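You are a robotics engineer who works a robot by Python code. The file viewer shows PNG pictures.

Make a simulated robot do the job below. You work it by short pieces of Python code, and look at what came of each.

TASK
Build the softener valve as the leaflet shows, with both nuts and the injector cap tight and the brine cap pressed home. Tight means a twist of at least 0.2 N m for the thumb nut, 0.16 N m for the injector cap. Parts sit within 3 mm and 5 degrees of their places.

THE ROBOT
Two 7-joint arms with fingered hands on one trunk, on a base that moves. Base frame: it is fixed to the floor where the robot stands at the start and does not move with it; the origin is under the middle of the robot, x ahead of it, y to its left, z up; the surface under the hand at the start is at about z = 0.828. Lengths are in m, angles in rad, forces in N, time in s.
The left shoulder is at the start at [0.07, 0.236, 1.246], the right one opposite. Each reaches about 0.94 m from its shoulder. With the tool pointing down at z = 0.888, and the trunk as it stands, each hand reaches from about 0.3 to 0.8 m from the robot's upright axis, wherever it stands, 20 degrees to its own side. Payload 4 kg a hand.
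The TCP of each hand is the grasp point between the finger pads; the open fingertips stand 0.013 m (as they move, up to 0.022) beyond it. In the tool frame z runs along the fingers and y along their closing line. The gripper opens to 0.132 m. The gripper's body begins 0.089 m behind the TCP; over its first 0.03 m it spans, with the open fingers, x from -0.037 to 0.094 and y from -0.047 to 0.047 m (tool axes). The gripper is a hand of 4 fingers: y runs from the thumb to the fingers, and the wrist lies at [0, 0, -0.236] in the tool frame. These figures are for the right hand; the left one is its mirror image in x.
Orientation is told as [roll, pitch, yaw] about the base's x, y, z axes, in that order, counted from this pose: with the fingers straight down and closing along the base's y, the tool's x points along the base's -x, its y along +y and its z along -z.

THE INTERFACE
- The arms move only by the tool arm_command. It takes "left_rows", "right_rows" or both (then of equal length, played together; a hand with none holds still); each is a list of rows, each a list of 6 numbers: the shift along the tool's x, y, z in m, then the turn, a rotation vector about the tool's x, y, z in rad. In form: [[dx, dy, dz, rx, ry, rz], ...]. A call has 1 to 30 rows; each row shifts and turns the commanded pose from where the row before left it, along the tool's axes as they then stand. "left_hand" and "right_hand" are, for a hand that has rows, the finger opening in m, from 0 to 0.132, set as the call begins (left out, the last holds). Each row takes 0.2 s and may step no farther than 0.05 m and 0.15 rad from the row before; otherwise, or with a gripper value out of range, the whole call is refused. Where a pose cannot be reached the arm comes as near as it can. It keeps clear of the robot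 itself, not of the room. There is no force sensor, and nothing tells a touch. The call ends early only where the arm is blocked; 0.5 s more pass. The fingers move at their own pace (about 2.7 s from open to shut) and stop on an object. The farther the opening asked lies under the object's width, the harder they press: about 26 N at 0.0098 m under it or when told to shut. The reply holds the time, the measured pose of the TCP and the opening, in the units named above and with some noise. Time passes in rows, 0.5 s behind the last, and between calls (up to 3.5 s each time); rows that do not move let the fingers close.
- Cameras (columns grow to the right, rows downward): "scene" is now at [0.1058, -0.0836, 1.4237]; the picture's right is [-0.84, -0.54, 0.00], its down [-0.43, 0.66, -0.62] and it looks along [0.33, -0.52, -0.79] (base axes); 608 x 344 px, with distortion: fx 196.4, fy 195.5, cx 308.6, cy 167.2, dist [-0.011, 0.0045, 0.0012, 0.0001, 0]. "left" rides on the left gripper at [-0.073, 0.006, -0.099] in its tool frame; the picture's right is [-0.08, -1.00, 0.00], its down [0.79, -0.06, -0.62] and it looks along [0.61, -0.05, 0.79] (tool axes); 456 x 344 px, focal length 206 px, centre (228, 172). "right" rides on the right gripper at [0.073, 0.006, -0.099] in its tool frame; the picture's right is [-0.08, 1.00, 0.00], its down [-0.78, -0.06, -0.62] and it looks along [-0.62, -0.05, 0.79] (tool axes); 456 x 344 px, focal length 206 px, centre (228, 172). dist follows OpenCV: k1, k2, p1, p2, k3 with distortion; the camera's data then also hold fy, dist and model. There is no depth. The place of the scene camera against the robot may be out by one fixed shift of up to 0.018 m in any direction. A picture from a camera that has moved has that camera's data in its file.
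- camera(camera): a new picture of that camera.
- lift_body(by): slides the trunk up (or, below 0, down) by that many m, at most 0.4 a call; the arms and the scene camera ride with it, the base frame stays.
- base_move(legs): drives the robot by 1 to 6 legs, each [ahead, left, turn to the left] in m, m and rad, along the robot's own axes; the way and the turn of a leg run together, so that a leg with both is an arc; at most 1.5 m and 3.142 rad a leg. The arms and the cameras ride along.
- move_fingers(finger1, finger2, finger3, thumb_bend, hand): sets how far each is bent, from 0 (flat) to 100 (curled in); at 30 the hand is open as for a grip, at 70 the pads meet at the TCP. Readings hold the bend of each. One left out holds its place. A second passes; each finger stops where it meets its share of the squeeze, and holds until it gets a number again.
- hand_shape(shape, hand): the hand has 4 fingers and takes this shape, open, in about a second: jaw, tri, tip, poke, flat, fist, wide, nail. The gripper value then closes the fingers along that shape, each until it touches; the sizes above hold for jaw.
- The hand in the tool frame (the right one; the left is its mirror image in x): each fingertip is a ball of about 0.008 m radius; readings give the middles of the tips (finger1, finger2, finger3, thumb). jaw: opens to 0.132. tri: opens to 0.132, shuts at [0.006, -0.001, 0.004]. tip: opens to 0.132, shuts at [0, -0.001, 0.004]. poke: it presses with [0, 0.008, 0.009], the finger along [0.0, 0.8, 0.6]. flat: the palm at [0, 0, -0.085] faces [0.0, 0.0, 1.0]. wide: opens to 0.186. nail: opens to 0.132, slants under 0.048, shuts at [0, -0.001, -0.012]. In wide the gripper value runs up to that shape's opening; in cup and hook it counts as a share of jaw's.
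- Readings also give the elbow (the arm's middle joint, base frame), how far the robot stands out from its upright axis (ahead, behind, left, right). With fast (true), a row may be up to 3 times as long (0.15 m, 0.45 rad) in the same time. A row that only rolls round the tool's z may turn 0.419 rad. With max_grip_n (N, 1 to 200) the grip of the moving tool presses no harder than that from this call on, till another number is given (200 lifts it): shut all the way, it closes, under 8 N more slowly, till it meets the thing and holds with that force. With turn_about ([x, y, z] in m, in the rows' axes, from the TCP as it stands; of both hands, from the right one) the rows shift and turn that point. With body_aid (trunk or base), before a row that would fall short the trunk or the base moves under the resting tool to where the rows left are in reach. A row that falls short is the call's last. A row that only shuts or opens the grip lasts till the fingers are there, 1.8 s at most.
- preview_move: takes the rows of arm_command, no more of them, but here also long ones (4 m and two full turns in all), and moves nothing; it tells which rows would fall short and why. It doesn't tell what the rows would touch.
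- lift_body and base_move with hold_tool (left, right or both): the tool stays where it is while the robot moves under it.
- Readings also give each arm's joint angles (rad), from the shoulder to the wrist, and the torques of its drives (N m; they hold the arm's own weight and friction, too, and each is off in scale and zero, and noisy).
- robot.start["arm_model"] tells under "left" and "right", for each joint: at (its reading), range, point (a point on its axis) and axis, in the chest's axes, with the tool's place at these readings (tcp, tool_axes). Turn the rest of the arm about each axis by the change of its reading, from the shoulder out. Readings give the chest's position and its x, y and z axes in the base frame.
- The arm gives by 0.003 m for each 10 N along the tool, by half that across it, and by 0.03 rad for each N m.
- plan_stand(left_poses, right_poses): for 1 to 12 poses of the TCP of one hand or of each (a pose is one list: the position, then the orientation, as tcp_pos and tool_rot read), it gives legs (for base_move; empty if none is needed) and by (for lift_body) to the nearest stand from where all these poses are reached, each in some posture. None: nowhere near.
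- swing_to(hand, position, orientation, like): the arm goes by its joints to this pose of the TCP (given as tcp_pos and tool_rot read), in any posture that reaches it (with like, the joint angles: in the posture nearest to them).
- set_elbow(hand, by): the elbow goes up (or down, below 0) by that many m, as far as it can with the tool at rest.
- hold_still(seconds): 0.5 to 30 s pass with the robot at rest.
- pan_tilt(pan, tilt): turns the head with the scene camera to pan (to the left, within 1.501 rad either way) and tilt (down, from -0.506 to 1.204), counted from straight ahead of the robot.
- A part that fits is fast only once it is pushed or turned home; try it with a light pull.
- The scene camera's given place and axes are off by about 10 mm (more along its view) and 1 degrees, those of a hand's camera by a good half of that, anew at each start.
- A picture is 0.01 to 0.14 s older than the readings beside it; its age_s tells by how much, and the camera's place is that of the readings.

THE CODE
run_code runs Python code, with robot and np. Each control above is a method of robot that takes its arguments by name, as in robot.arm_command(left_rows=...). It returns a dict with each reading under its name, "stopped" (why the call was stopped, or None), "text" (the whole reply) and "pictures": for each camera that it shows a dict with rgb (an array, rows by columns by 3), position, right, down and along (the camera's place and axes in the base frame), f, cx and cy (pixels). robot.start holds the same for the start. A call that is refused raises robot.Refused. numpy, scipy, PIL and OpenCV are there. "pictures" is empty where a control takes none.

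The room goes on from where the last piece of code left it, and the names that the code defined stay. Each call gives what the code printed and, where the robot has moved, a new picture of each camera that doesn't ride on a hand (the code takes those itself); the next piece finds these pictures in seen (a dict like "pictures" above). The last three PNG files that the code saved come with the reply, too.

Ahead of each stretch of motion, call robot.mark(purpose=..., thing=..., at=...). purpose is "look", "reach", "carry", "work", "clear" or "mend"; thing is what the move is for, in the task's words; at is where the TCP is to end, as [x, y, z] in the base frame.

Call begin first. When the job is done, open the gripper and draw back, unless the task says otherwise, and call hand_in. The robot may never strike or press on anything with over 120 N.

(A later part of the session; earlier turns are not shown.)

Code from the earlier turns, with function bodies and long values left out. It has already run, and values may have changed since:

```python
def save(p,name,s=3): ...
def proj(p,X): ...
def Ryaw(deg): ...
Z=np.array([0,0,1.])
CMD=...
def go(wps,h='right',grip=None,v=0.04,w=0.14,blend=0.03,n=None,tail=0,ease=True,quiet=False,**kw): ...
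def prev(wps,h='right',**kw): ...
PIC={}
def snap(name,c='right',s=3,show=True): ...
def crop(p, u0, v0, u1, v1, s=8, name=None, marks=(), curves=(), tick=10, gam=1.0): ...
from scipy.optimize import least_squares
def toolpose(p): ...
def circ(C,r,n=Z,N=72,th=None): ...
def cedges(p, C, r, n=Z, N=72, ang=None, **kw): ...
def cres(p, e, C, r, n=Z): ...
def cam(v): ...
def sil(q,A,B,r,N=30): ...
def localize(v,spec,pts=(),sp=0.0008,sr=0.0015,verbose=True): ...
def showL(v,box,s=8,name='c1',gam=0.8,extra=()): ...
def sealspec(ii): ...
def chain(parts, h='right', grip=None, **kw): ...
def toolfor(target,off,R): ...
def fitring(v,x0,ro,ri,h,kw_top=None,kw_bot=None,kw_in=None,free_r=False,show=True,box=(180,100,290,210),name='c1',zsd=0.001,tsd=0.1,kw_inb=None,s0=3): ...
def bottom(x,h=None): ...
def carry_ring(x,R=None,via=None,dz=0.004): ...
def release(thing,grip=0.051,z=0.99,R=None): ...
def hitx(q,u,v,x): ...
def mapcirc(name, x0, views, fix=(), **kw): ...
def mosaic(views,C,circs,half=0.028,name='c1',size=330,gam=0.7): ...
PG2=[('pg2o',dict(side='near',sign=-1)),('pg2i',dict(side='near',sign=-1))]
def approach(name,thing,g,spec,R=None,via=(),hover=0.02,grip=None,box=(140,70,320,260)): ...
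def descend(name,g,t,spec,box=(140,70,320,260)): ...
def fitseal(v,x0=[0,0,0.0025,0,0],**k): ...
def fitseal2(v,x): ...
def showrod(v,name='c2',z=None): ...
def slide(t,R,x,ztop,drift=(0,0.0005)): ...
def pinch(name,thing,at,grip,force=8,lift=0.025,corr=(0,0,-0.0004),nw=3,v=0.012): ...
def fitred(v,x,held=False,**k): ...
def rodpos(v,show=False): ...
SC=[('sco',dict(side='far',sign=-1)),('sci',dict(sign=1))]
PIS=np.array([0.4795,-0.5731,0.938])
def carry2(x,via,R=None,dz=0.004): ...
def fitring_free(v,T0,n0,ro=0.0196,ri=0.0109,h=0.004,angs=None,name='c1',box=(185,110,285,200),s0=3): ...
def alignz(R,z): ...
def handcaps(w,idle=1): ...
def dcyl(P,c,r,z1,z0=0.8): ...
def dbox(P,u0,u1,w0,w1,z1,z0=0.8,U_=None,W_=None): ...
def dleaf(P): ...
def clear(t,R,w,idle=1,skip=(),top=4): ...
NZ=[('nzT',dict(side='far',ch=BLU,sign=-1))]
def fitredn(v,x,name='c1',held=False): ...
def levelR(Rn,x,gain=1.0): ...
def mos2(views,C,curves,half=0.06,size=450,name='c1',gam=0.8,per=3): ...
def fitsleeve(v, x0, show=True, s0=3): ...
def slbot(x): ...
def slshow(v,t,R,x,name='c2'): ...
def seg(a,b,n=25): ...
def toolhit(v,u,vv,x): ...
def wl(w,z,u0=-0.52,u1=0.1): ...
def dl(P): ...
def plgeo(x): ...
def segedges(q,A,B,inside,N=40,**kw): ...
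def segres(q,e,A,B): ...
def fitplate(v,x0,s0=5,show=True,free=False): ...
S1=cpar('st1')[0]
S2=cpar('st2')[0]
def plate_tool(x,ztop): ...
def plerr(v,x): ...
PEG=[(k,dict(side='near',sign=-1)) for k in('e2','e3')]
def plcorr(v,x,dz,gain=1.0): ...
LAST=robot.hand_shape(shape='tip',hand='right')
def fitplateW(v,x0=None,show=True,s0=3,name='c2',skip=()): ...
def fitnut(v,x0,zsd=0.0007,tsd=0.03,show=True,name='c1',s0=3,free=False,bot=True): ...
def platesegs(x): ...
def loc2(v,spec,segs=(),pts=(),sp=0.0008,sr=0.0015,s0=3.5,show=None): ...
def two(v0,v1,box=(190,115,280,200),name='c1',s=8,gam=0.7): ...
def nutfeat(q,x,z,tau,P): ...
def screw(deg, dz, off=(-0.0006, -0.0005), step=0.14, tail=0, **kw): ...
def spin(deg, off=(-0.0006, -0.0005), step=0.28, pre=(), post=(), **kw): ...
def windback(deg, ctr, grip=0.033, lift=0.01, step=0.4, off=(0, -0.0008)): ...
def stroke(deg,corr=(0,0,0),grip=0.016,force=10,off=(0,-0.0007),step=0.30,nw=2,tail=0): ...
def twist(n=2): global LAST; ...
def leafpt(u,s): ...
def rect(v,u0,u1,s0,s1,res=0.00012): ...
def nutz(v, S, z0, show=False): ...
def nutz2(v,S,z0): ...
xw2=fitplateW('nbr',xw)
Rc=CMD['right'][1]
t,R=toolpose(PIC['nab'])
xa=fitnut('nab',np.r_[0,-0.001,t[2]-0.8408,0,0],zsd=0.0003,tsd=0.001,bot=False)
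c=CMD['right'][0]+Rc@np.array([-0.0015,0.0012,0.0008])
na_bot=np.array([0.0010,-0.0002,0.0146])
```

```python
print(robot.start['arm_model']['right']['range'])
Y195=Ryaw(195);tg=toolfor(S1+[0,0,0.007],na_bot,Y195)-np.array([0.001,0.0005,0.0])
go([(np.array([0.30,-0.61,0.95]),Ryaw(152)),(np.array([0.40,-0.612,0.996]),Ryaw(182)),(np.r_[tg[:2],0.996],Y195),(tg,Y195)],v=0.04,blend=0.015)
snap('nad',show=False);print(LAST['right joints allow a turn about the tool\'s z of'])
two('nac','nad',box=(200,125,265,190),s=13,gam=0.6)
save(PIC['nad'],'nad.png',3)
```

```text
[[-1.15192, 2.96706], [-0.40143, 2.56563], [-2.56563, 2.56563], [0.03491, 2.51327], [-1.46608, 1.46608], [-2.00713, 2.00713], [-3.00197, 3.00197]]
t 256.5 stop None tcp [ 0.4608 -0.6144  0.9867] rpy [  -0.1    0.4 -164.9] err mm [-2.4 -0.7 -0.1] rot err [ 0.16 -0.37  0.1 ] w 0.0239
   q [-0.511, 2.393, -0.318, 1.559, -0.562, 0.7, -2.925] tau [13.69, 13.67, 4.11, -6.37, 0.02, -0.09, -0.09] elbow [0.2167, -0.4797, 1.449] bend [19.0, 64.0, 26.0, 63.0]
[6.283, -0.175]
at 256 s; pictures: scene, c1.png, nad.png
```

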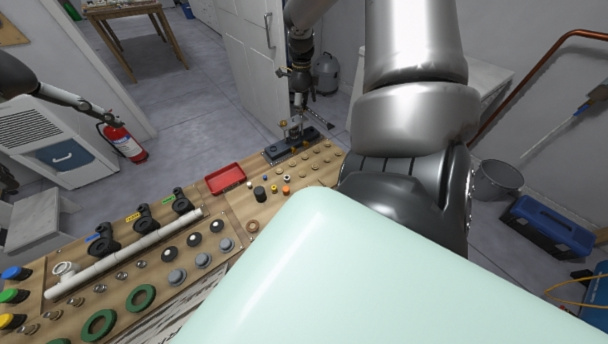

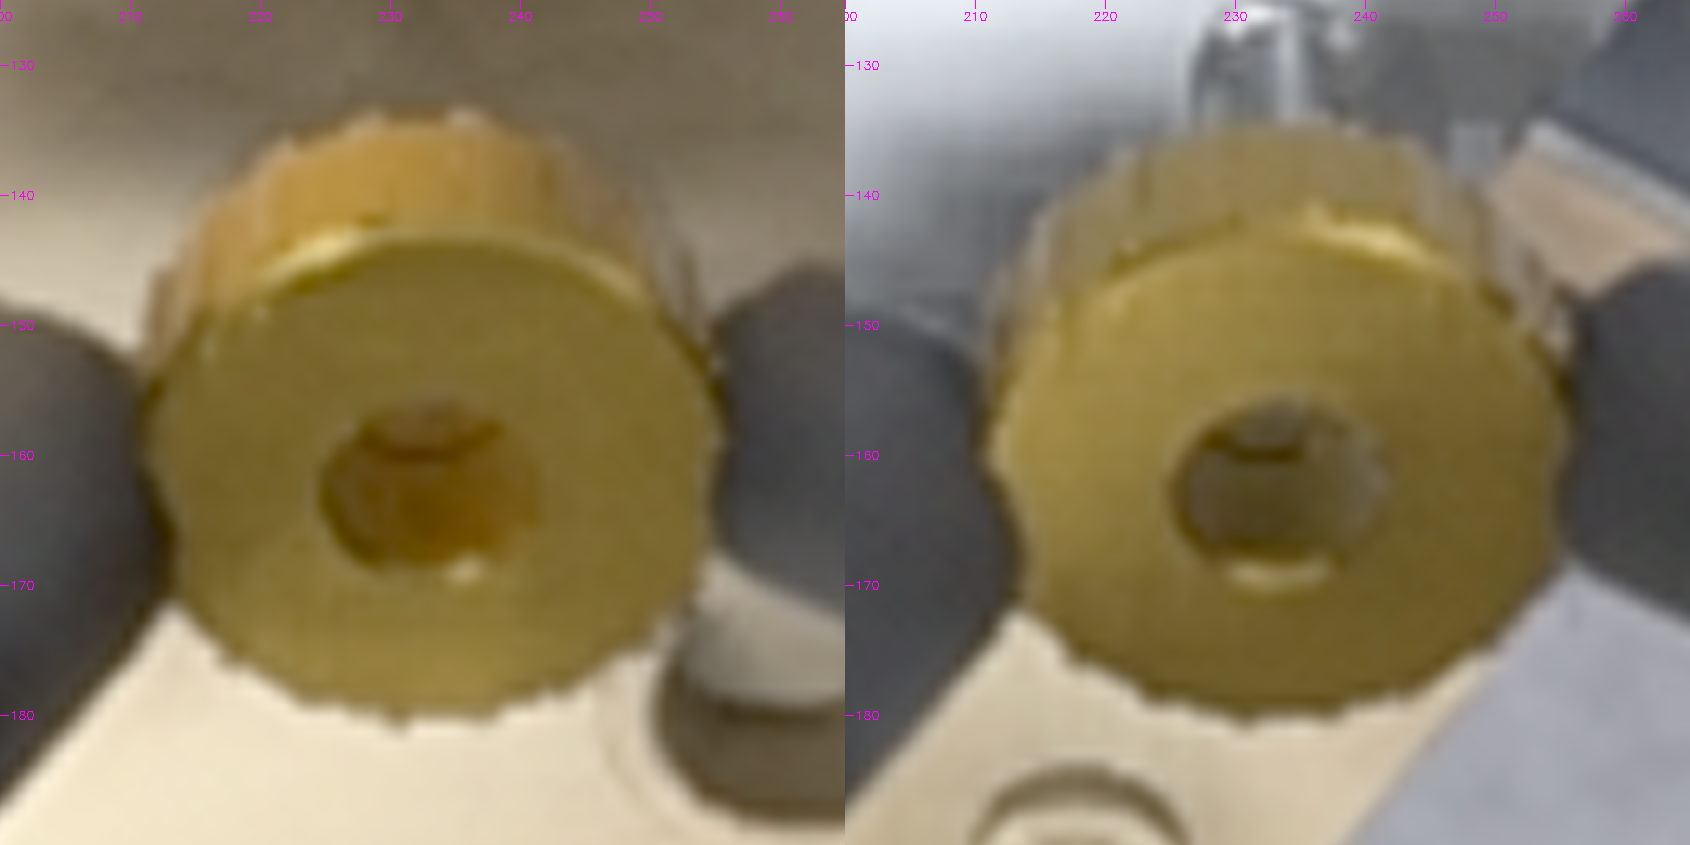

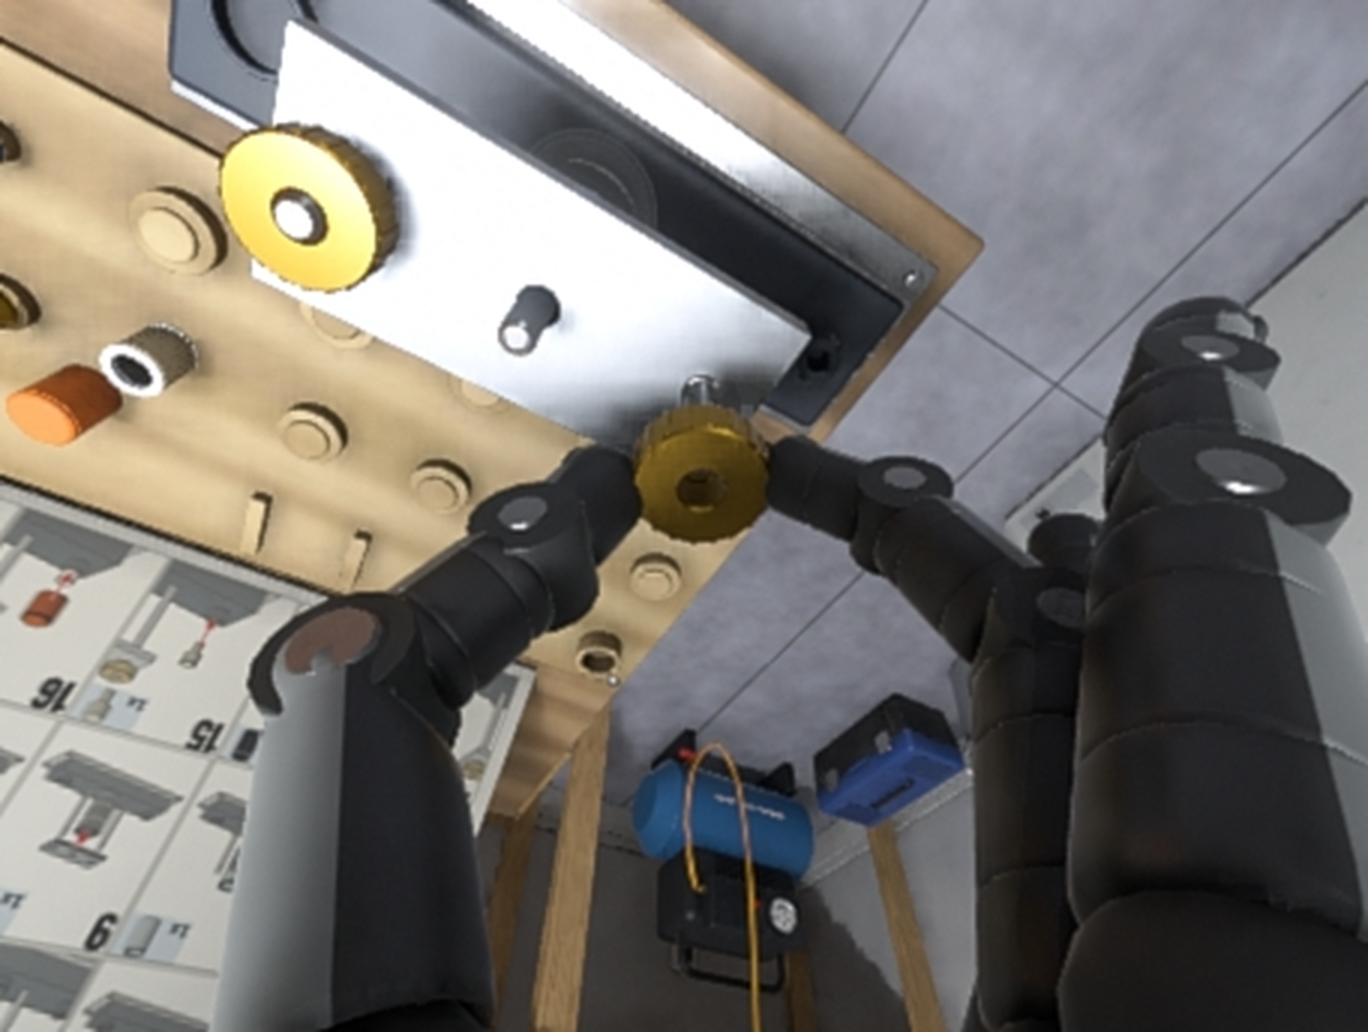

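```python
loc2('nbu',PG2+PEG+[('st1',dict()),('st2',dict())]+NZ+SC+[('e5',dict(side='near',sign=-1))],())
xw3=fitplateW('nbu',xw2,show=False);PSEG=platesegs(xw3)
SP5=SC+PG2+[('st2',dict(sign=-1)),('e5',dict(side='near',sign=-1))]
t,R=loc2('nad',SP5,PSEG,show=(40,0,300,210),s0=4)
print('nut bottom - stud',np.round((t+R@na_bot-S1)*1e3,1),'tool frame',np.round(R.T@(S1-t)*1e3,1))
q=cam('nad');crop(PIC['nad'],160,85,280,150,10,'c2',gam=0.8,curves=[proj(q,circ(np.r_[S1[:2],0.9472],0.004)),proj(q,circ(np.r_[PIS[:2],0.965],0.002)),np.concatenate([uv for uv,nv in sil(q,np.r_[S1[:2],0.9472],S1,0.004)])])
nutz('nad',S2,0.962)
```

```text
nbu DV [ 0.1  0.5  1.5 -2.1 -3.1  0.4] tool [ 0.4927 -0.5326  0.992 ] [ -0.14  -0.23 102.05] vs cmd mm [29.5 81.1  5.2] [('pg2o', 34, 0.1), ('pg2i', 34, 0.2), ('e2', 34, 0.2), ('e3', 34, 0.15), ('st1', 22, 0.2), ('st2', 72, 0.21), ('nzT', 34, 0.1), ('sco', 30, 0.25), ('sci', 72, 0.3), ('e5', 33, 0.1)] []
nbu plate [ 0.4791 -0.5738  0.9483] tilt about U,W,z deg [-0.97 -1.13  0.46] [38, 25, 24, 0] 0.16
nad DV [ 2.7  0.7  0.2 -2.4  0.6  1.1] tool [ 0.4631 -0.6131  0.9879] [  -0.03    0.17 -164.71] vs cmd mm [-0.1  0.6  1.1] [('sco', 33, 0.19), ('sci', 72, 0.19), ('pg2o', 34, 0.19), ('pg2i', 34, 0.21), ('st2', 72, 0.19), ('e5', 34, 0.3)] [(34, 0.31), (40, 0.39), (20, 0.24), (33, 0.61)]
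nut bottom - stud [-1.   0.1  8.1] tool frame [ 1.9  0.2 22.7]
nad stud stands out mm 2.75 xy off [-0.3  0. ] 28 18 44
at 256 s; pictures: c1.png, c2.png
```

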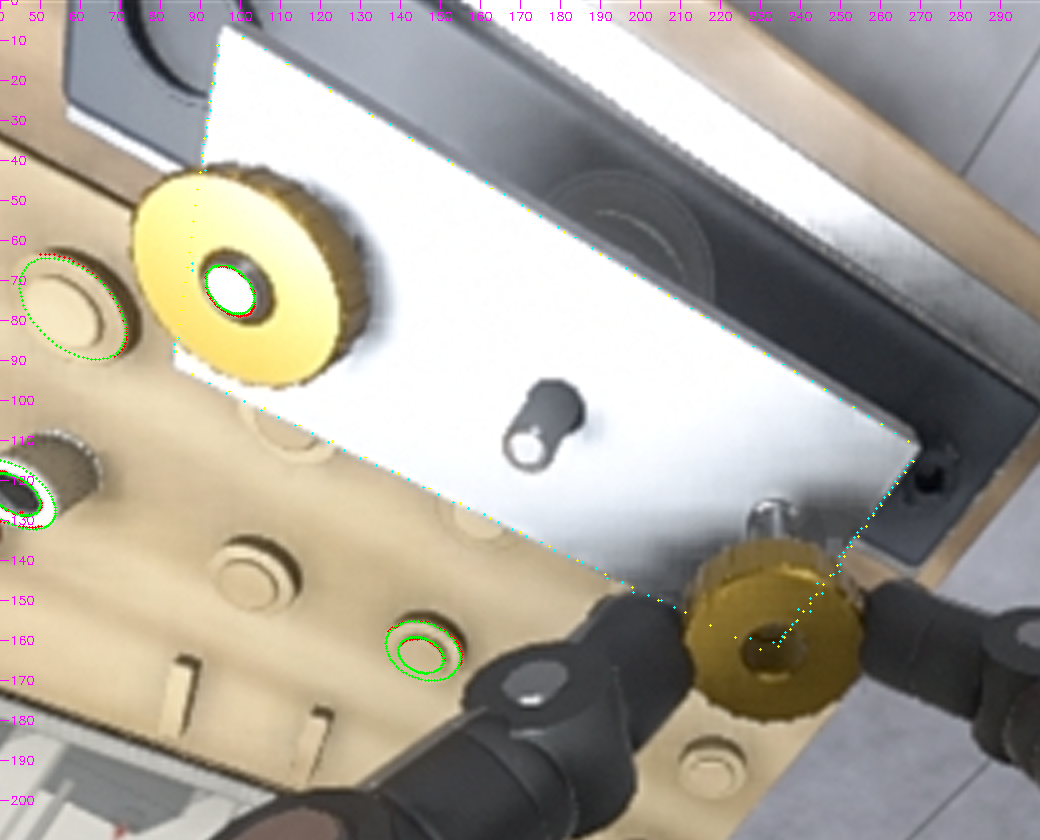

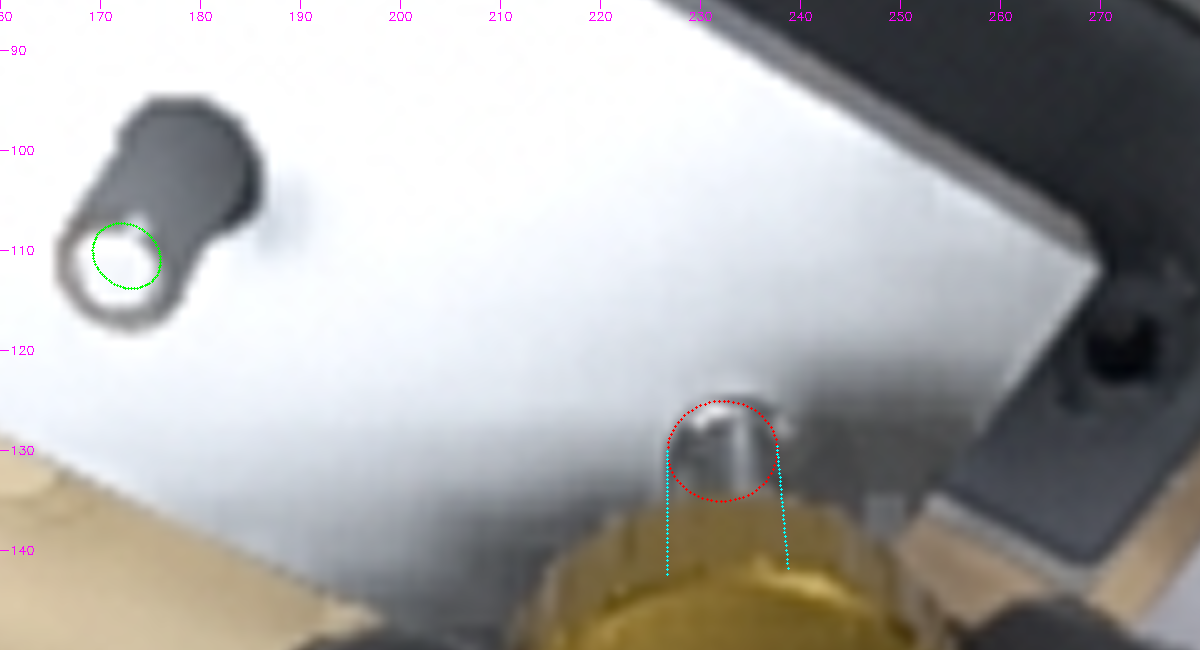

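```python
Rc=CMD['right'][1];d=S1-(t+R@na_bot);c=CMD['right'][0]+np.r_[d[:2]*0.7,0]
go([(c+[0,0,-0.004],Rc),(c+[0,0,d[2]-0.0055],Rc)],v=0.0035,blend=0,ease=False)
snap('nae',show=False);print(LAST['right_fingertips'])
t,R=loc2('nae',SP5,PSEG,s0=4)
print('nut bottom - stud',np.round((t+R@na_bot-S1)*1e3,1),'tool frame',np.round(R.T@(S1-t)*1e3,1))
two('nad','nae',box=(200,125,265,190),s=13,gam=0.6)
```

```text
t 257.5 stop None tcp [ 0.4635 -0.6141  0.9742] rpy [  -0.1    0.4 -165. ] err mm [-0.4 -0.3  1. ] rot err [ 0.16 -0.37 -0.01] w 0.0238
   q [-0.546, 2.379, -0.302, 1.546, -0.548, 0.682, -2.916] tau [13.86, 13.14, 3.96, -6.53, 0.05, -0.22, -0.16] elbow [0.2241, -0.4842, 1.4419] bend [19.0, 64.0, 26.0, 63.0]
[[0.0235, 0.0845, 0.0018], [0.0004, 0.0181, 0.0049], [-0.0227, 0.0781, 0.0042], [-0.0003, -0.0199, 0.0026]]
nae DV [-0.3  1.4  1.3 -2.3  0.7  2.8] tool [ 0.4647 -0.613   0.9741] [  -0.06    0.19 -164.83] vs cmd mm [0.8 0.9 0.9] [('sco', 34, 0.21), ('sci', 72, 0.1), ('pg2o', 34, 0.11), ('pg2i', 34, 0.11), ('st2', 72, 0.11), ('e5', 27, 0.5)] [(29, 0.21), (40, 0.09), (20, 0.29), (10, 0.85)]
nut bottom - stud [ 0.5  0.3 -5.7] tool frame [ 0.4 -0.1  8.9]
at 258 s; pictures: scene, c1.png
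```

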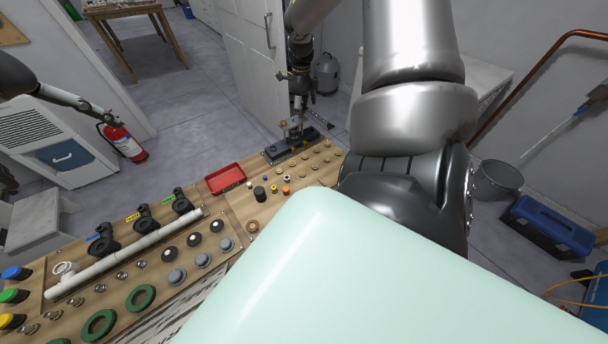

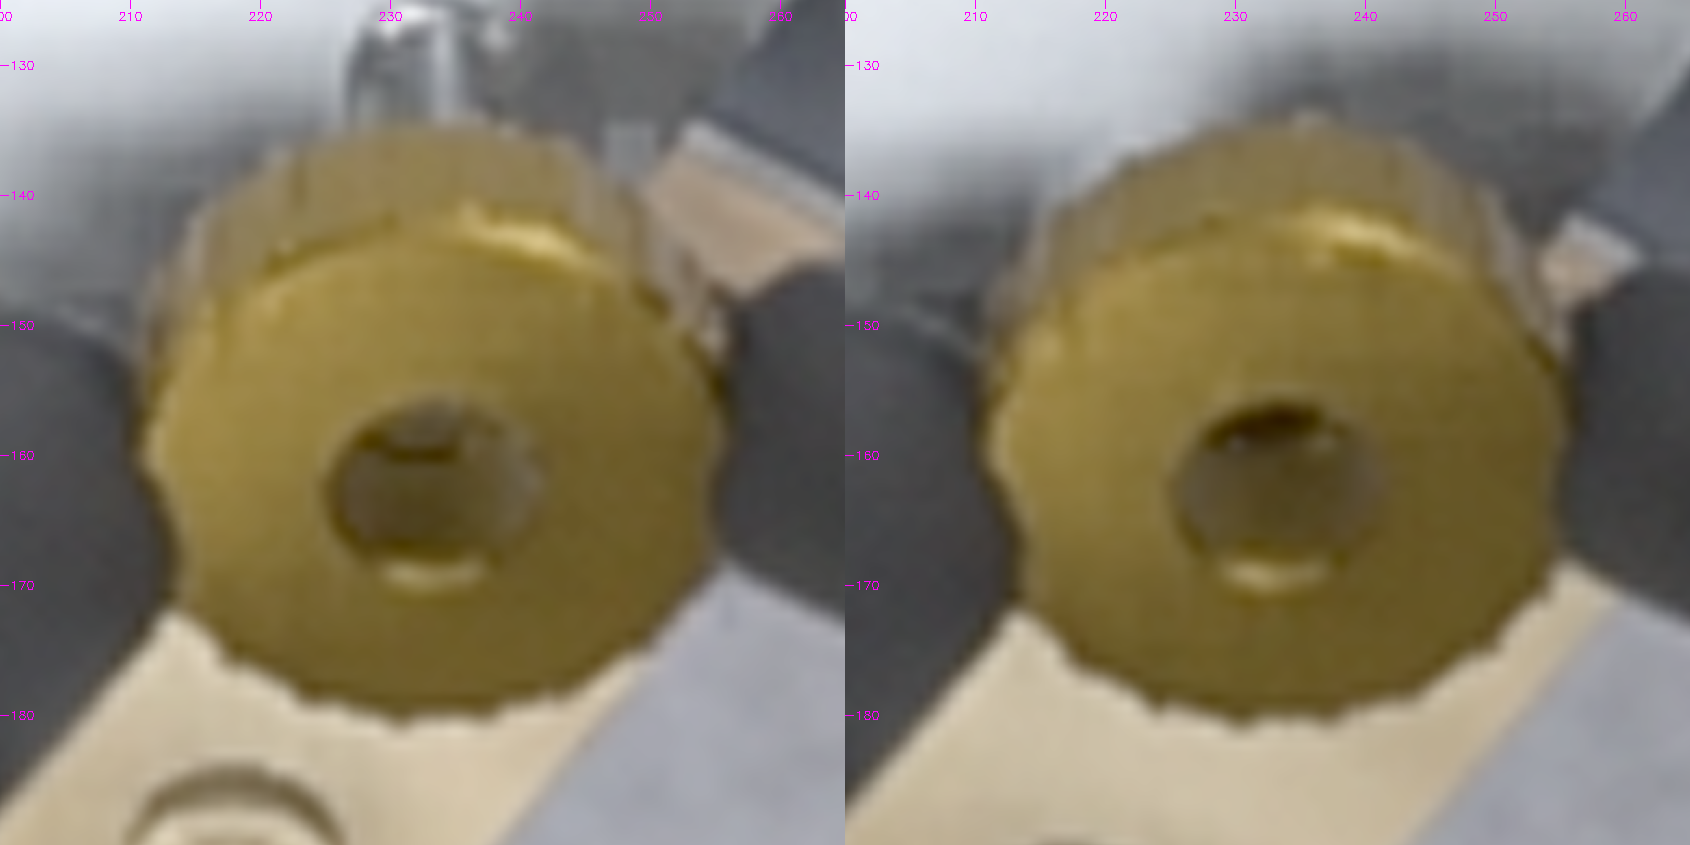

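```python
c=CMD['right'][0]+np.array([-0.0004,-0.0002,0]);c[2]=0.9645
go([(c,Rc)],v=0.003,ease=False)
snap('naf',show=False);t,R=loc2('naf',SP5,PSEG,s0=4);o=R.T@(S1-t);print('stud in tool',np.round(o*1e3,1))
def lateral(): 
    e=np.array(LAST['right_tcp_pos'])-CMD['right'][0];tau=LAST['right_joint torques'];return np.hypot(*e[:2]),np.hypot(tau[4],tau[5])
if lateral()[1]<1.2:
    robot.mark(purpose='work',thing='second thumb nut',at=[float(S1[0]),float(S1[1]),0.962])
    spin(177,off=(0.0007,-0.0002),step=0.28)
snap('nag',show=False)
two('naf','nag',box=(200,125,265,190),s=13,gam=0.6)
save(PIC['nag'],'nag.png',3)
```

```text
t 258.4 stop None tcp [ 0.4633 -0.6148  0.9664] rpy [  -0.1    0.4 -165. ] err mm [-0.2 -0.8  1.9] rot err [ 0.16 -0.37 -0.01] w 0.0239
   q [-0.562, 2.37, -0.297, 1.546, -0.541, 0.67, -2.911] tau [12.92, 13.34, 4.28, -6.19, 0.42, -0.2, -0.09] elbow [0.226, -0.4866, 1.4337] bend [19.0, 64.0, 26.0, 63.0]
naf DV [-0.6  0.1  0.1  4.7 -2.3 -2.8] tool [ 0.4637 -0.6139  0.9661] [  -0.25    0.43 -165.06] vs cmd mm [0.2 0.1 1.6] [('sco', 32, 0.11), ('sci', 72, 0.1), ('pg2o', 34, 0.1), ('pg2i', 33, 0.3), ('st2', 38, 0.45), ('e5', 10, 0.65)] [(29, 0.2), (40, 0.1), (9, 0.8), (18, 0.3)]
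stud in tool [ 1.6 -0.7  1. ]
t 261.4 stop None tcp [ 0.4665 -0.614   0.9661] rpy [ 0.2 -0.3 17.9] err mm [ 1.8 -0.8  1.6] rot err [ 0.31 -0.2  -0.12] w 0.0237
   q [-0.621, 2.021, 0.25, 1.424, -1.196, 0.419, -0.18] tau [11.39, 13.35, 7.05, -3.87, -0.59, 0.16, -0.09] elbow [0.185, -0.544, 1.3556] bend [19.0, 64.0, 26.0, 63.0]
at 261 s; pictures: scene, c1.png, nag.png
```

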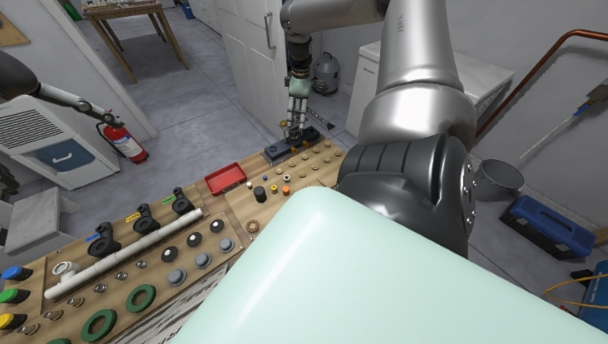

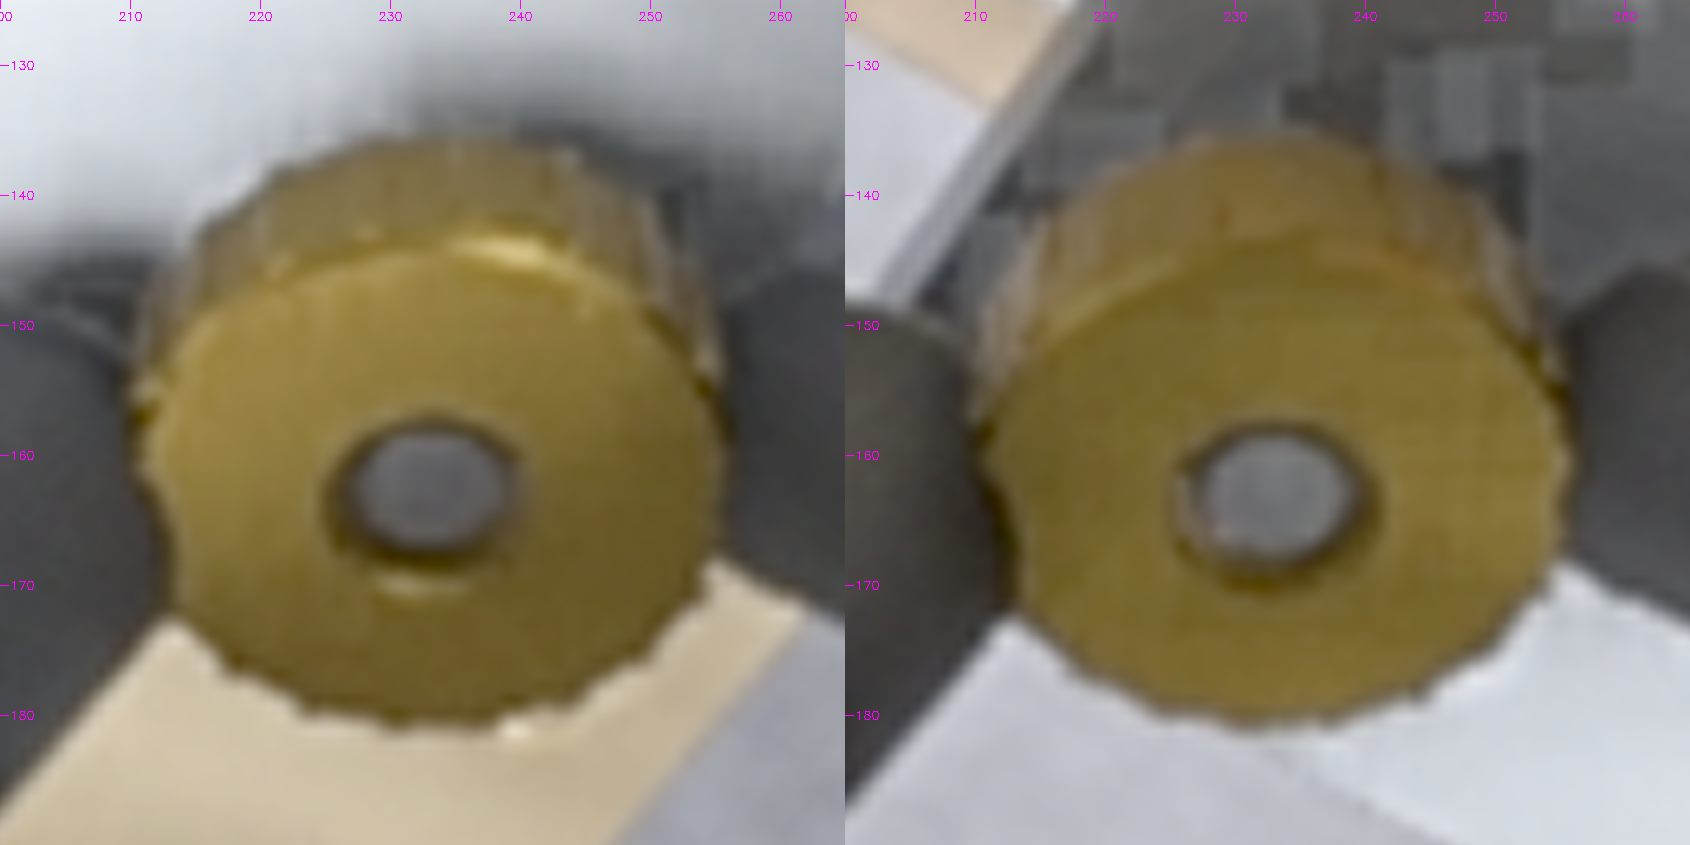

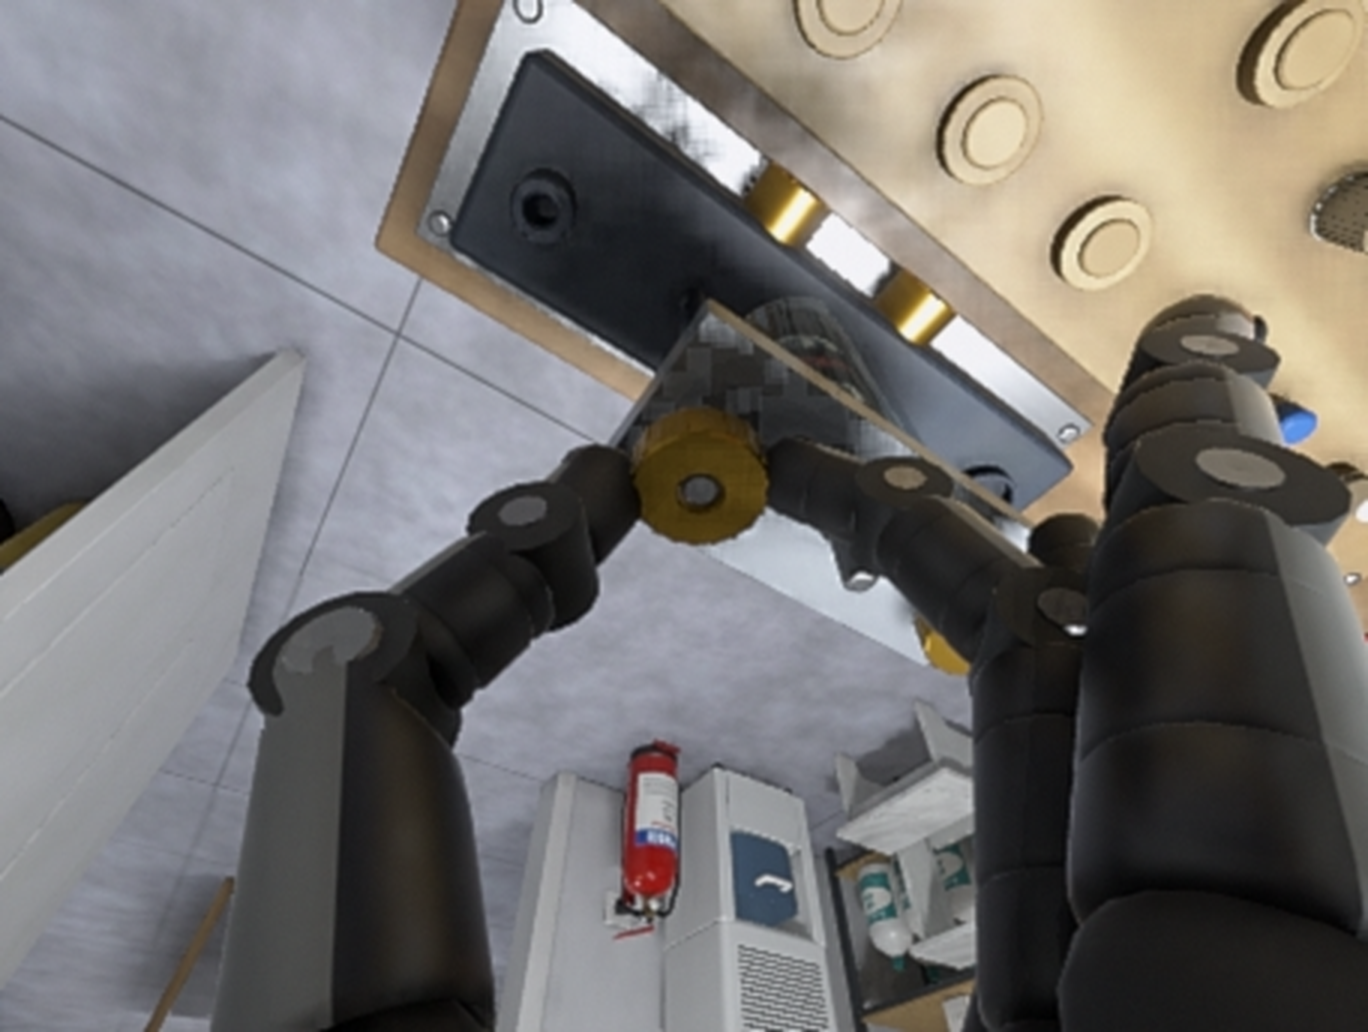

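```python
SP6=SC+PG2+[('st2',dict(sign=-1)),('st1',dict(sign=-1,ang=(-20,200)))]
def cycle(name,ctr,deg=177):
    windback(deg,ctr,grip=0.034)
    snap(name,show=False);t,R=loc2(name,SP6,PSEG[:2],s0=4);print('stud in tool',np.round(R.T@(S1-t)*1e3,1))
    x=nutz(name,S1,0.9645);return t,R,x
ctr=np.array([0.4640,-0.6135,0.9635])
t,R,x=cycle('nah',ctr)
d=S1-(t+R@np.array([0,-0.0005,0]));dz=np.clip(x[2]+0.0005-t[2],-0.002,0.001);print(d,dz)
if np.hypot(*d[:2])<0.003:
    stroke(177,corr=[d[0]*0.8,d[1]*0.8,dz],grip=0.019,force=10,off=(0,-0.0005));print(lateral(),LAST['right_joint torques'][6]+0.109)
    ctr=ctr+np.r_[d[:2]*0.6,dz-0.0005]
snap('nai',show=False)
two('nah','nai',box=(190,120,280,195),s=9,gam=0.6)
```

```text
t 265.2 stop None tcp [ 0.4635 -0.6134  0.9639] rpy [  -0.3    0.1 -164.8] err mm [-0.5  0.1  0.4] rot err [0.35 0.03 0.16] w 0.0347
   q [-0.571, 2.358, -0.279, 1.538, -0.562, 0.668, -2.929] tau [14.43, 12.8, 4.42, -5.83, 0.03, -0.11, -0.04] elbow [0.2295, -0.4868, 1.4307] bend [1.0, 60.0, 2.0, 60.0]
nah DV [0.7 1.6 0.5 0.4 0.6 1.8] tool [ 0.4646 -0.6127  0.964 ] [  -0.34    0.05 -164.65] vs cmd mm [0.6 0.8 0.5] [('sco', 34, 0.1), ('sci', 72, 0.1), ('pg2o', 24, 0.1), ('pg2i', 26, 0.2), ('st2', 72, 0.19), ('st1', 43, 0.21)] [(30, 0.29), (40, 0.4)]
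stud in tool [ 0.4  0.2 -1.2]
nah stud stands out mm -0.87 xy off [-0.1  0.2] 1 25 43
[ 0.0006 -0.0005  0.0012] 0.001
t 268.6 stop None tcp [ 0.4647 -0.6142  0.9651] rpy [ 0.  -0.3 17.9] err mm [ 0.5 -1.2  0.6] rot err [ 0.09 -0.27 -0.07] w 0.0235
   q [-0.623, 2.014, 0.26, 1.428, -1.204, 0.41, -0.182] tau [12.25, 14.92, 8.32, -2.92, -0.47, 0.72, 0.02] elbow [0.1851, -0.5468, 1.3552] bend [27.0, 64.0, 26.0, 63.0]
(np.float64(0.0013326013641305244), np.float64(0.8598255637046388)) 0.129
at 269 s; pictures: scene, c1.png
```

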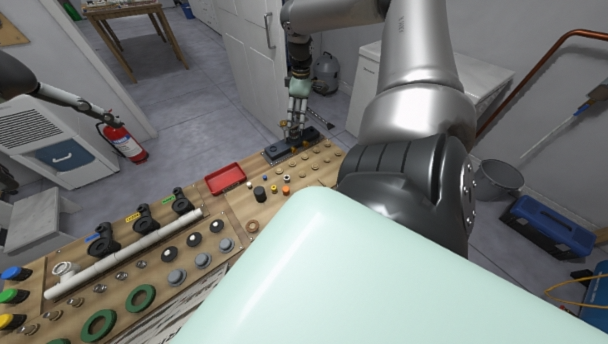

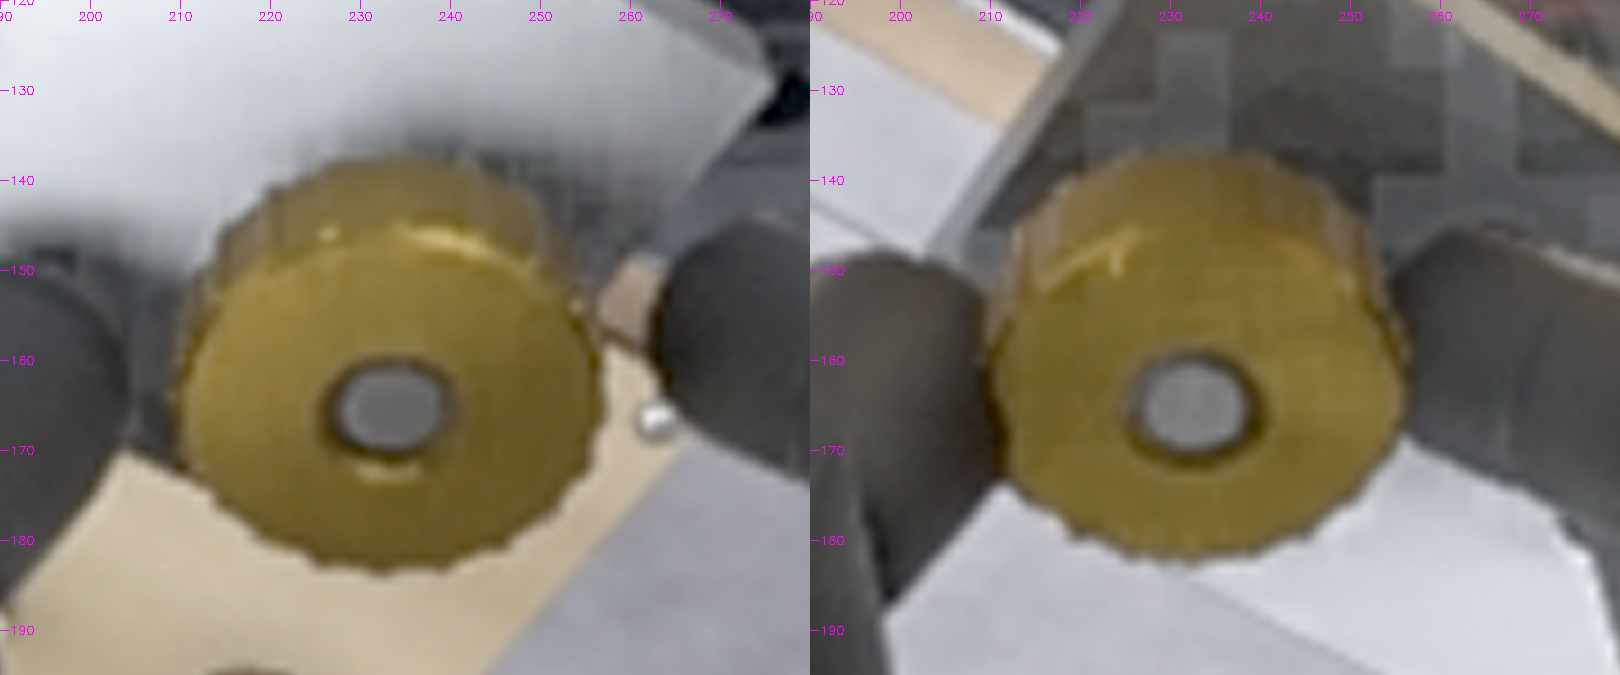

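```python
def nutz(v,S,z0,show=False):
    q=cam(v);x=np.r_[S[:2],z0];zs=S[2]
    for it in range(3):
        s=[2.5,1.5,1.2][it];kw=dict(search=s,ch=[0.5,0.5,-1],minstr=3)
        E0=cedges(q,x,0.0134,ang=(25,155),search=s,minstr=3);E1=cedges(q,x-Z*0.0095,0.0134,ang=(205,335),search=s,minstr=3);E2=cedges(q,np.r_[x[:2],zs],0.003,search=1.2,sign=-1,ang=(-20,200))
        r=least_squares(lambda y:np.r_[cres(q,E0,y,0.0134),cres(q,E1,y-Z*0.0095,0.0134),cres(q,E2,np.r_[y[:2],zs],0.003)],x,loss='cauchy',f_scale=0.3,x_scale=0.001);x=r.x
    print(v,'stud stands out mm',round((zs-x[2])*1e3,2),'xy off',np.round((x[:2]-S[:2])*1e3,1),len(E0),len(E1),len(E2));return x
for v in ['nbh','nbk','nbm','nbp','nbr','nad']: nutz(v,S2,0.963)
for v in ['naf','nah']: nutz(v,S1,0.965)
ctr=np.array([0.4643,-0.6138,0.9632])
for name,zn in [('naj',0.9645),('nak',0.9639)]:
    t,R,x=cycle(name,ctr)
    d=S1-(t+R@np.array([0,-0.0005,0]));dz=np.clip(zn+0.0003-t[2],-0.002,0.0005);print(d,dz)
    if np.hypot(*d[:2])>0.003: break
    stroke(177,corr=[d[0]*0.8,d[1]*0.8,dz],grip=0.019,force=10,off=(0,-0.0005));tw=LAST['right_joint torques'][6]+0.109;print(lateral(),tw)
    ctr=ctr+np.r_[d[:2]*0.6,dz-0.0005]
    if lateral()[0]>0.0035 or tw>0.17: break
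snap('nal',show=False)
two('nai','nal',box=(190,120,280,195),s=9,gam=0.6)
```

```text
nbh stud stands out mm -1.34 xy off [-0.2  0.2] 28 25 43
nbk stud stands out mm -0.17 xy off [-0.1  0.2] 27 23 43
nbm stud stands out mm 0.56 xy off [-0.1  0.1] 29 24 43
nbp stud stands out mm 1.56 xy off [ 0.  -0.1] 29 25 43
nbr stud stands out mm 1.97 xy off [-0.1 -0.1] 27 25 43
nad stud stands out mm 2.65 xy off [-0.3 -0. ] 28 17 44
naf stud stands out mm -0.91 xy off [-0.5 -0.7] 27 24 43
nah stud stands out mm -0.44 xy off [-0.1  0.2] 28 22 43
t 272.4 stop None tcp [ 0.4652 -0.614   0.9645] rpy [  -0.3    0.3 -164.9] err mm [ 0.9 -0.2  1.3] rot err [ 0.35 -0.2   0.1 ] w 0.0342
   q [-0.56, 2.344, -0.264, 1.539, -0.592, 0.661, -2.943] tau [13.8, 13.04, 4.64, -5.74, -0.03, -0.14, -0.07] elbow [0.2218, -0.4902, 1.4297] bend [1.0, 60.0, 2.0, 60.0]
naj DV [ 0.7  1.4 -0.1 -2.5  0.8 -0.1] tool [ 0.4652 -0.6121  0.9644] [  -0.25    0.3  -164.79] vs cmd mm [0.9 1.7 1.2] [('sco', 34, 0.2), ('sci', 72, 0.11), ('pg2o', 23, 0.1), ('pg2i', 26, 0.2), ('st2', 72, 0.2), ('st1', 43, 0.3)] [(32, 0.25), (39, 0.29)]
stud in tool [-0.3  0.6 -0.8]
naj stud stands out mm 0.04 xy off [0.1 0.4] 28 23 43
[ 0.     -0.0011  0.0008] 0.0004121973116743005
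t 275.9 stop None tcp [ 0.4659 -0.6147  0.9655] rpy [ 0.1 -0.3 18. ] err mm [ 1.8 -1.   1.9] rot err [ 0.22 -0.29  0.05] w 0.0225
   q [-0.623, 2.012, 0.262, 1.426, -1.208, 0.407, -0.187] tau [12.9, 15.22, 8.49, -3.2, -0.01, 0.23, -0.1] elbow [0.1837, -0.5463, 1.352] bend [25.0, 64.0, 16.0, 63.0]
(np.float64(0.0020805030272110937), np.float64(0.23021728866442678)) 0.008999999999999994
t 279.8 stop None tcp [ 0.466  -0.6143  0.9659] rpy [   0.1   -0.1 -164.7] err mm [1.7 0.2 2.8] rot err [-0.13  0.03  0.27] w 0.0327
   q [-0.567, 2.346, -0.257, 1.538, -0.599, 0.654, -2.944] tau [13.94, 12.59, 4.41, -5.7, -0.11, -0.02, -0.07] elbow [0.2225, -0.4884, 1.4303] bend [3.0, 60.0, 2.0, 60.0]
nak DV [ 0.8  0.  -0.6 -2.4 -0.4  1.6] tool [ 0.4657 -0.6127  0.9647] [   0.14   -0.05 -164.67] vs cmd mm [1.3 1.8 1.5] [('sco', 34, 0.11), ('sci', 72, 0.11), ('pg2o', 25, 0.19), ('pg2i', 34, 0.2), ('st2', 72, 0.19), ('st1', 43, 0.3)] [(33, 0.4), (40, 0.3)]
stud in tool [-0.6 -0.1 -0.5]
nak stud stands out mm 0.6 xy off [0.1 0.2] 27 23 43
[-0.0004 -0.0006  0.0005] -0.0004563326938353818
t 283.9 stop None tcp [ 0.4626 -0.6134  0.9635] rpy [ 0.2 -0.2 18.2] err mm [-1.1  0.6  0.8] rot err [ 0.23 -0.16  0.22] w 0.0232
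   q [-0.644, 1.998, 0.297, 1.417, -1.227, 0.394, -0.202] tau [12.13, 14.72, 7.36, -3.98, -0.64, 0.1, -0.12] elbow [0.1824, -0.5487, 1.3493] bend [19.0, 64.0, 25.0, 63.0]
(np.float64(0.0012462669362888735), np.float64(0.6477653896280658)) -0.010999999999999996
at 284 s; pictures: scene, c1.png
```

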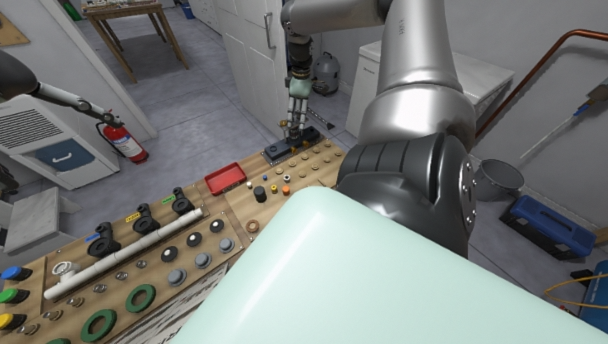

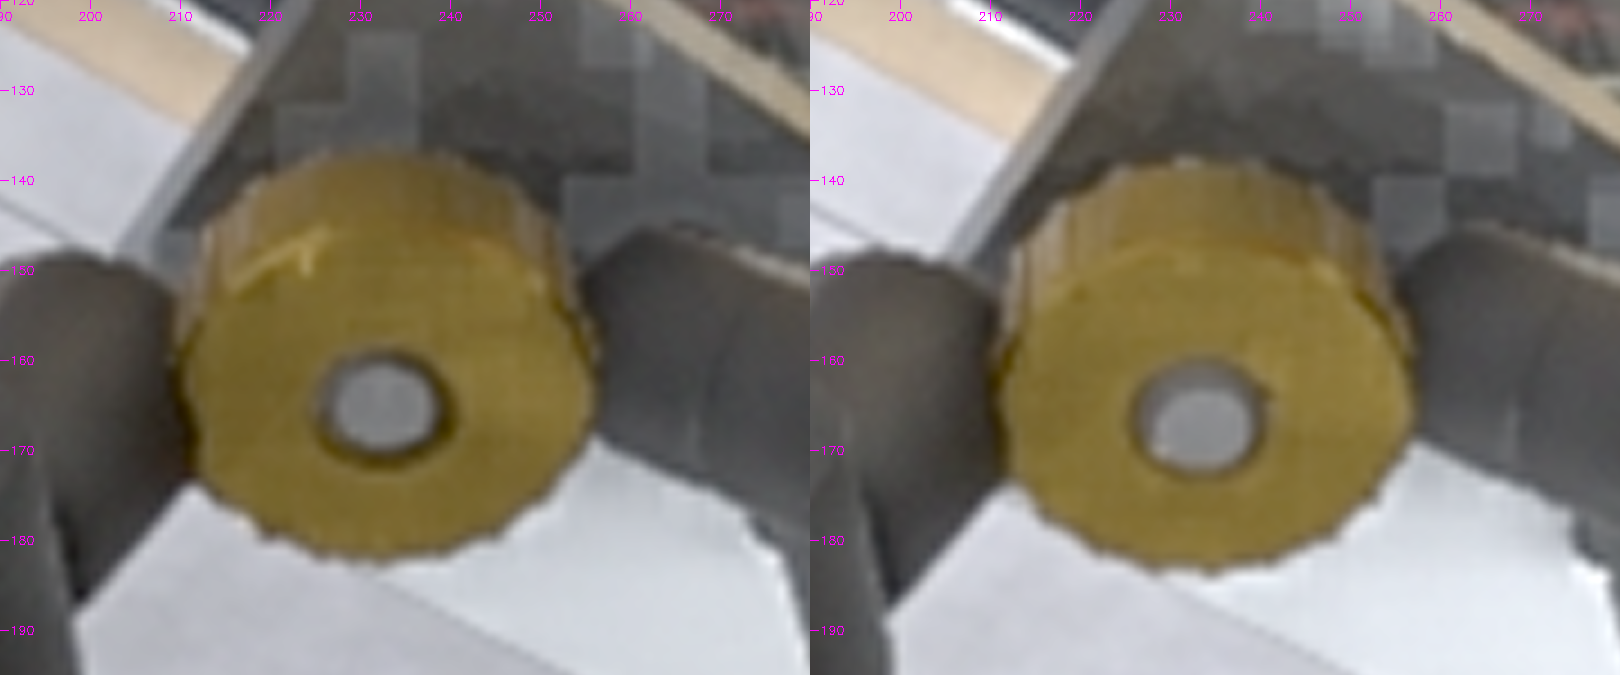

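```python
t,R,x=cycle('nam',ctr)
d=S1-(t+R@np.array([0,-0.0005,0]));dz=np.clip(0.9635-t[2],-0.002,0.0005);print(d,dz)
stroke(120,corr=[d[0]*0.8,d[1]*0.8,dz],grip=0.019,force=10,off=(0,-0.0005));tw=LAST['right_joint torques'][6]+0.109;print(lateral(),tw)
ctr=ctr+np.r_[d[:2]*0.6,dz-0.0005]
if lateral()[0]<0.0035 and tw<0.15:
    spin(57,off=(0,-0.0005),step=0.25);tw=LAST['right_joint torques'][6]+0.109;print(lateral(),tw)
snap('nan',show=False)
two('nal','nan',box=(190,120,280,195),s=9,gam=0.6)
```

```text
t 287.7 stop None tcp [ 0.463  -0.6144  0.9637] rpy [  -0.3    0.1 -165. ] err mm [-1.1  0.4  1.5] rot err [ 0.31 -0.04 -0.01] w 0.0337
   q [-0.565, 2.325, -0.239, 1.525, -0.628, 0.654, -2.967] tau [13.16, 13.14, 4.17, -5.97, -0.07, -0.02, -0.04] elbow [0.2197, -0.4932, 1.422] bend [1.0, 60.0, 1.0, 60.0]
nam DV [ 0.7  0.4 -0.2 -1.5  1.6  2.5] tool [ 0.4649 -0.6137  0.9635] [  -0.33    0.13 -164.83] vs cmd mm [0.9 1.1 1.4] [('sco', 34, 0.15), ('sci', 72, 0.1), ('pg2o', 23, 0.1), ('pg2i', 34, 0.2), ('st2', 72, 0.2), ('st1', 43, 0.2)] [(34, 0.25), (40, 0.5)]
stud in tool [ 0.4 -0.8 -1.7]
nam stud stands out mm 1.2 xy off [0.  0.2] 28 23 43
[0.0003 0.0004 0.0017] -2.265997051587032e-05
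t 291.0 stop None tcp [ 0.4646 -0.6131  0.9643] rpy [-0.2 -0.3 75.1] err mm [0.9 0.8 2.2] rot err [ 0.29 -0.25  0.11] w 0.0223
   q [-0.592, 2.061, 0.155, 1.447, -1.117, 0.459, -1.138] tau [12.09, 14.13, 6.94, -4.01, -0.38, -0.26, -0.1] elbow [0.1899, -0.5402, 1.3687] bend [18.0, 64.0, 18.0, 63.0]
(np.float64(0.0011783868730434013), np.float64(0.4604345773288535)) 0.008999999999999994
t 292.4 stop None tcp [ 0.4643 -0.6129  0.9646] rpy [ 0.3 -0.1 18. ] err mm [0.3 0.6 2.5] rot err [ 0.31 -0.02  0.05] w 0.0231
   q [-0.648, 1.997, 0.305, 1.415, -1.232, 0.391, -0.202] tau [12.23, 14.64, 7.43, -3.75, -0.9, 0.03, -0.06] elbow [0.1848, -0.5467, 1.3491] bend [18.0, 64.0, 18.0, 63.0]
(np.float64(0.0006778116151350544), np.float64(0.9004998611882181)) 0.049
at 292 s; pictures: scene, c1.png
```

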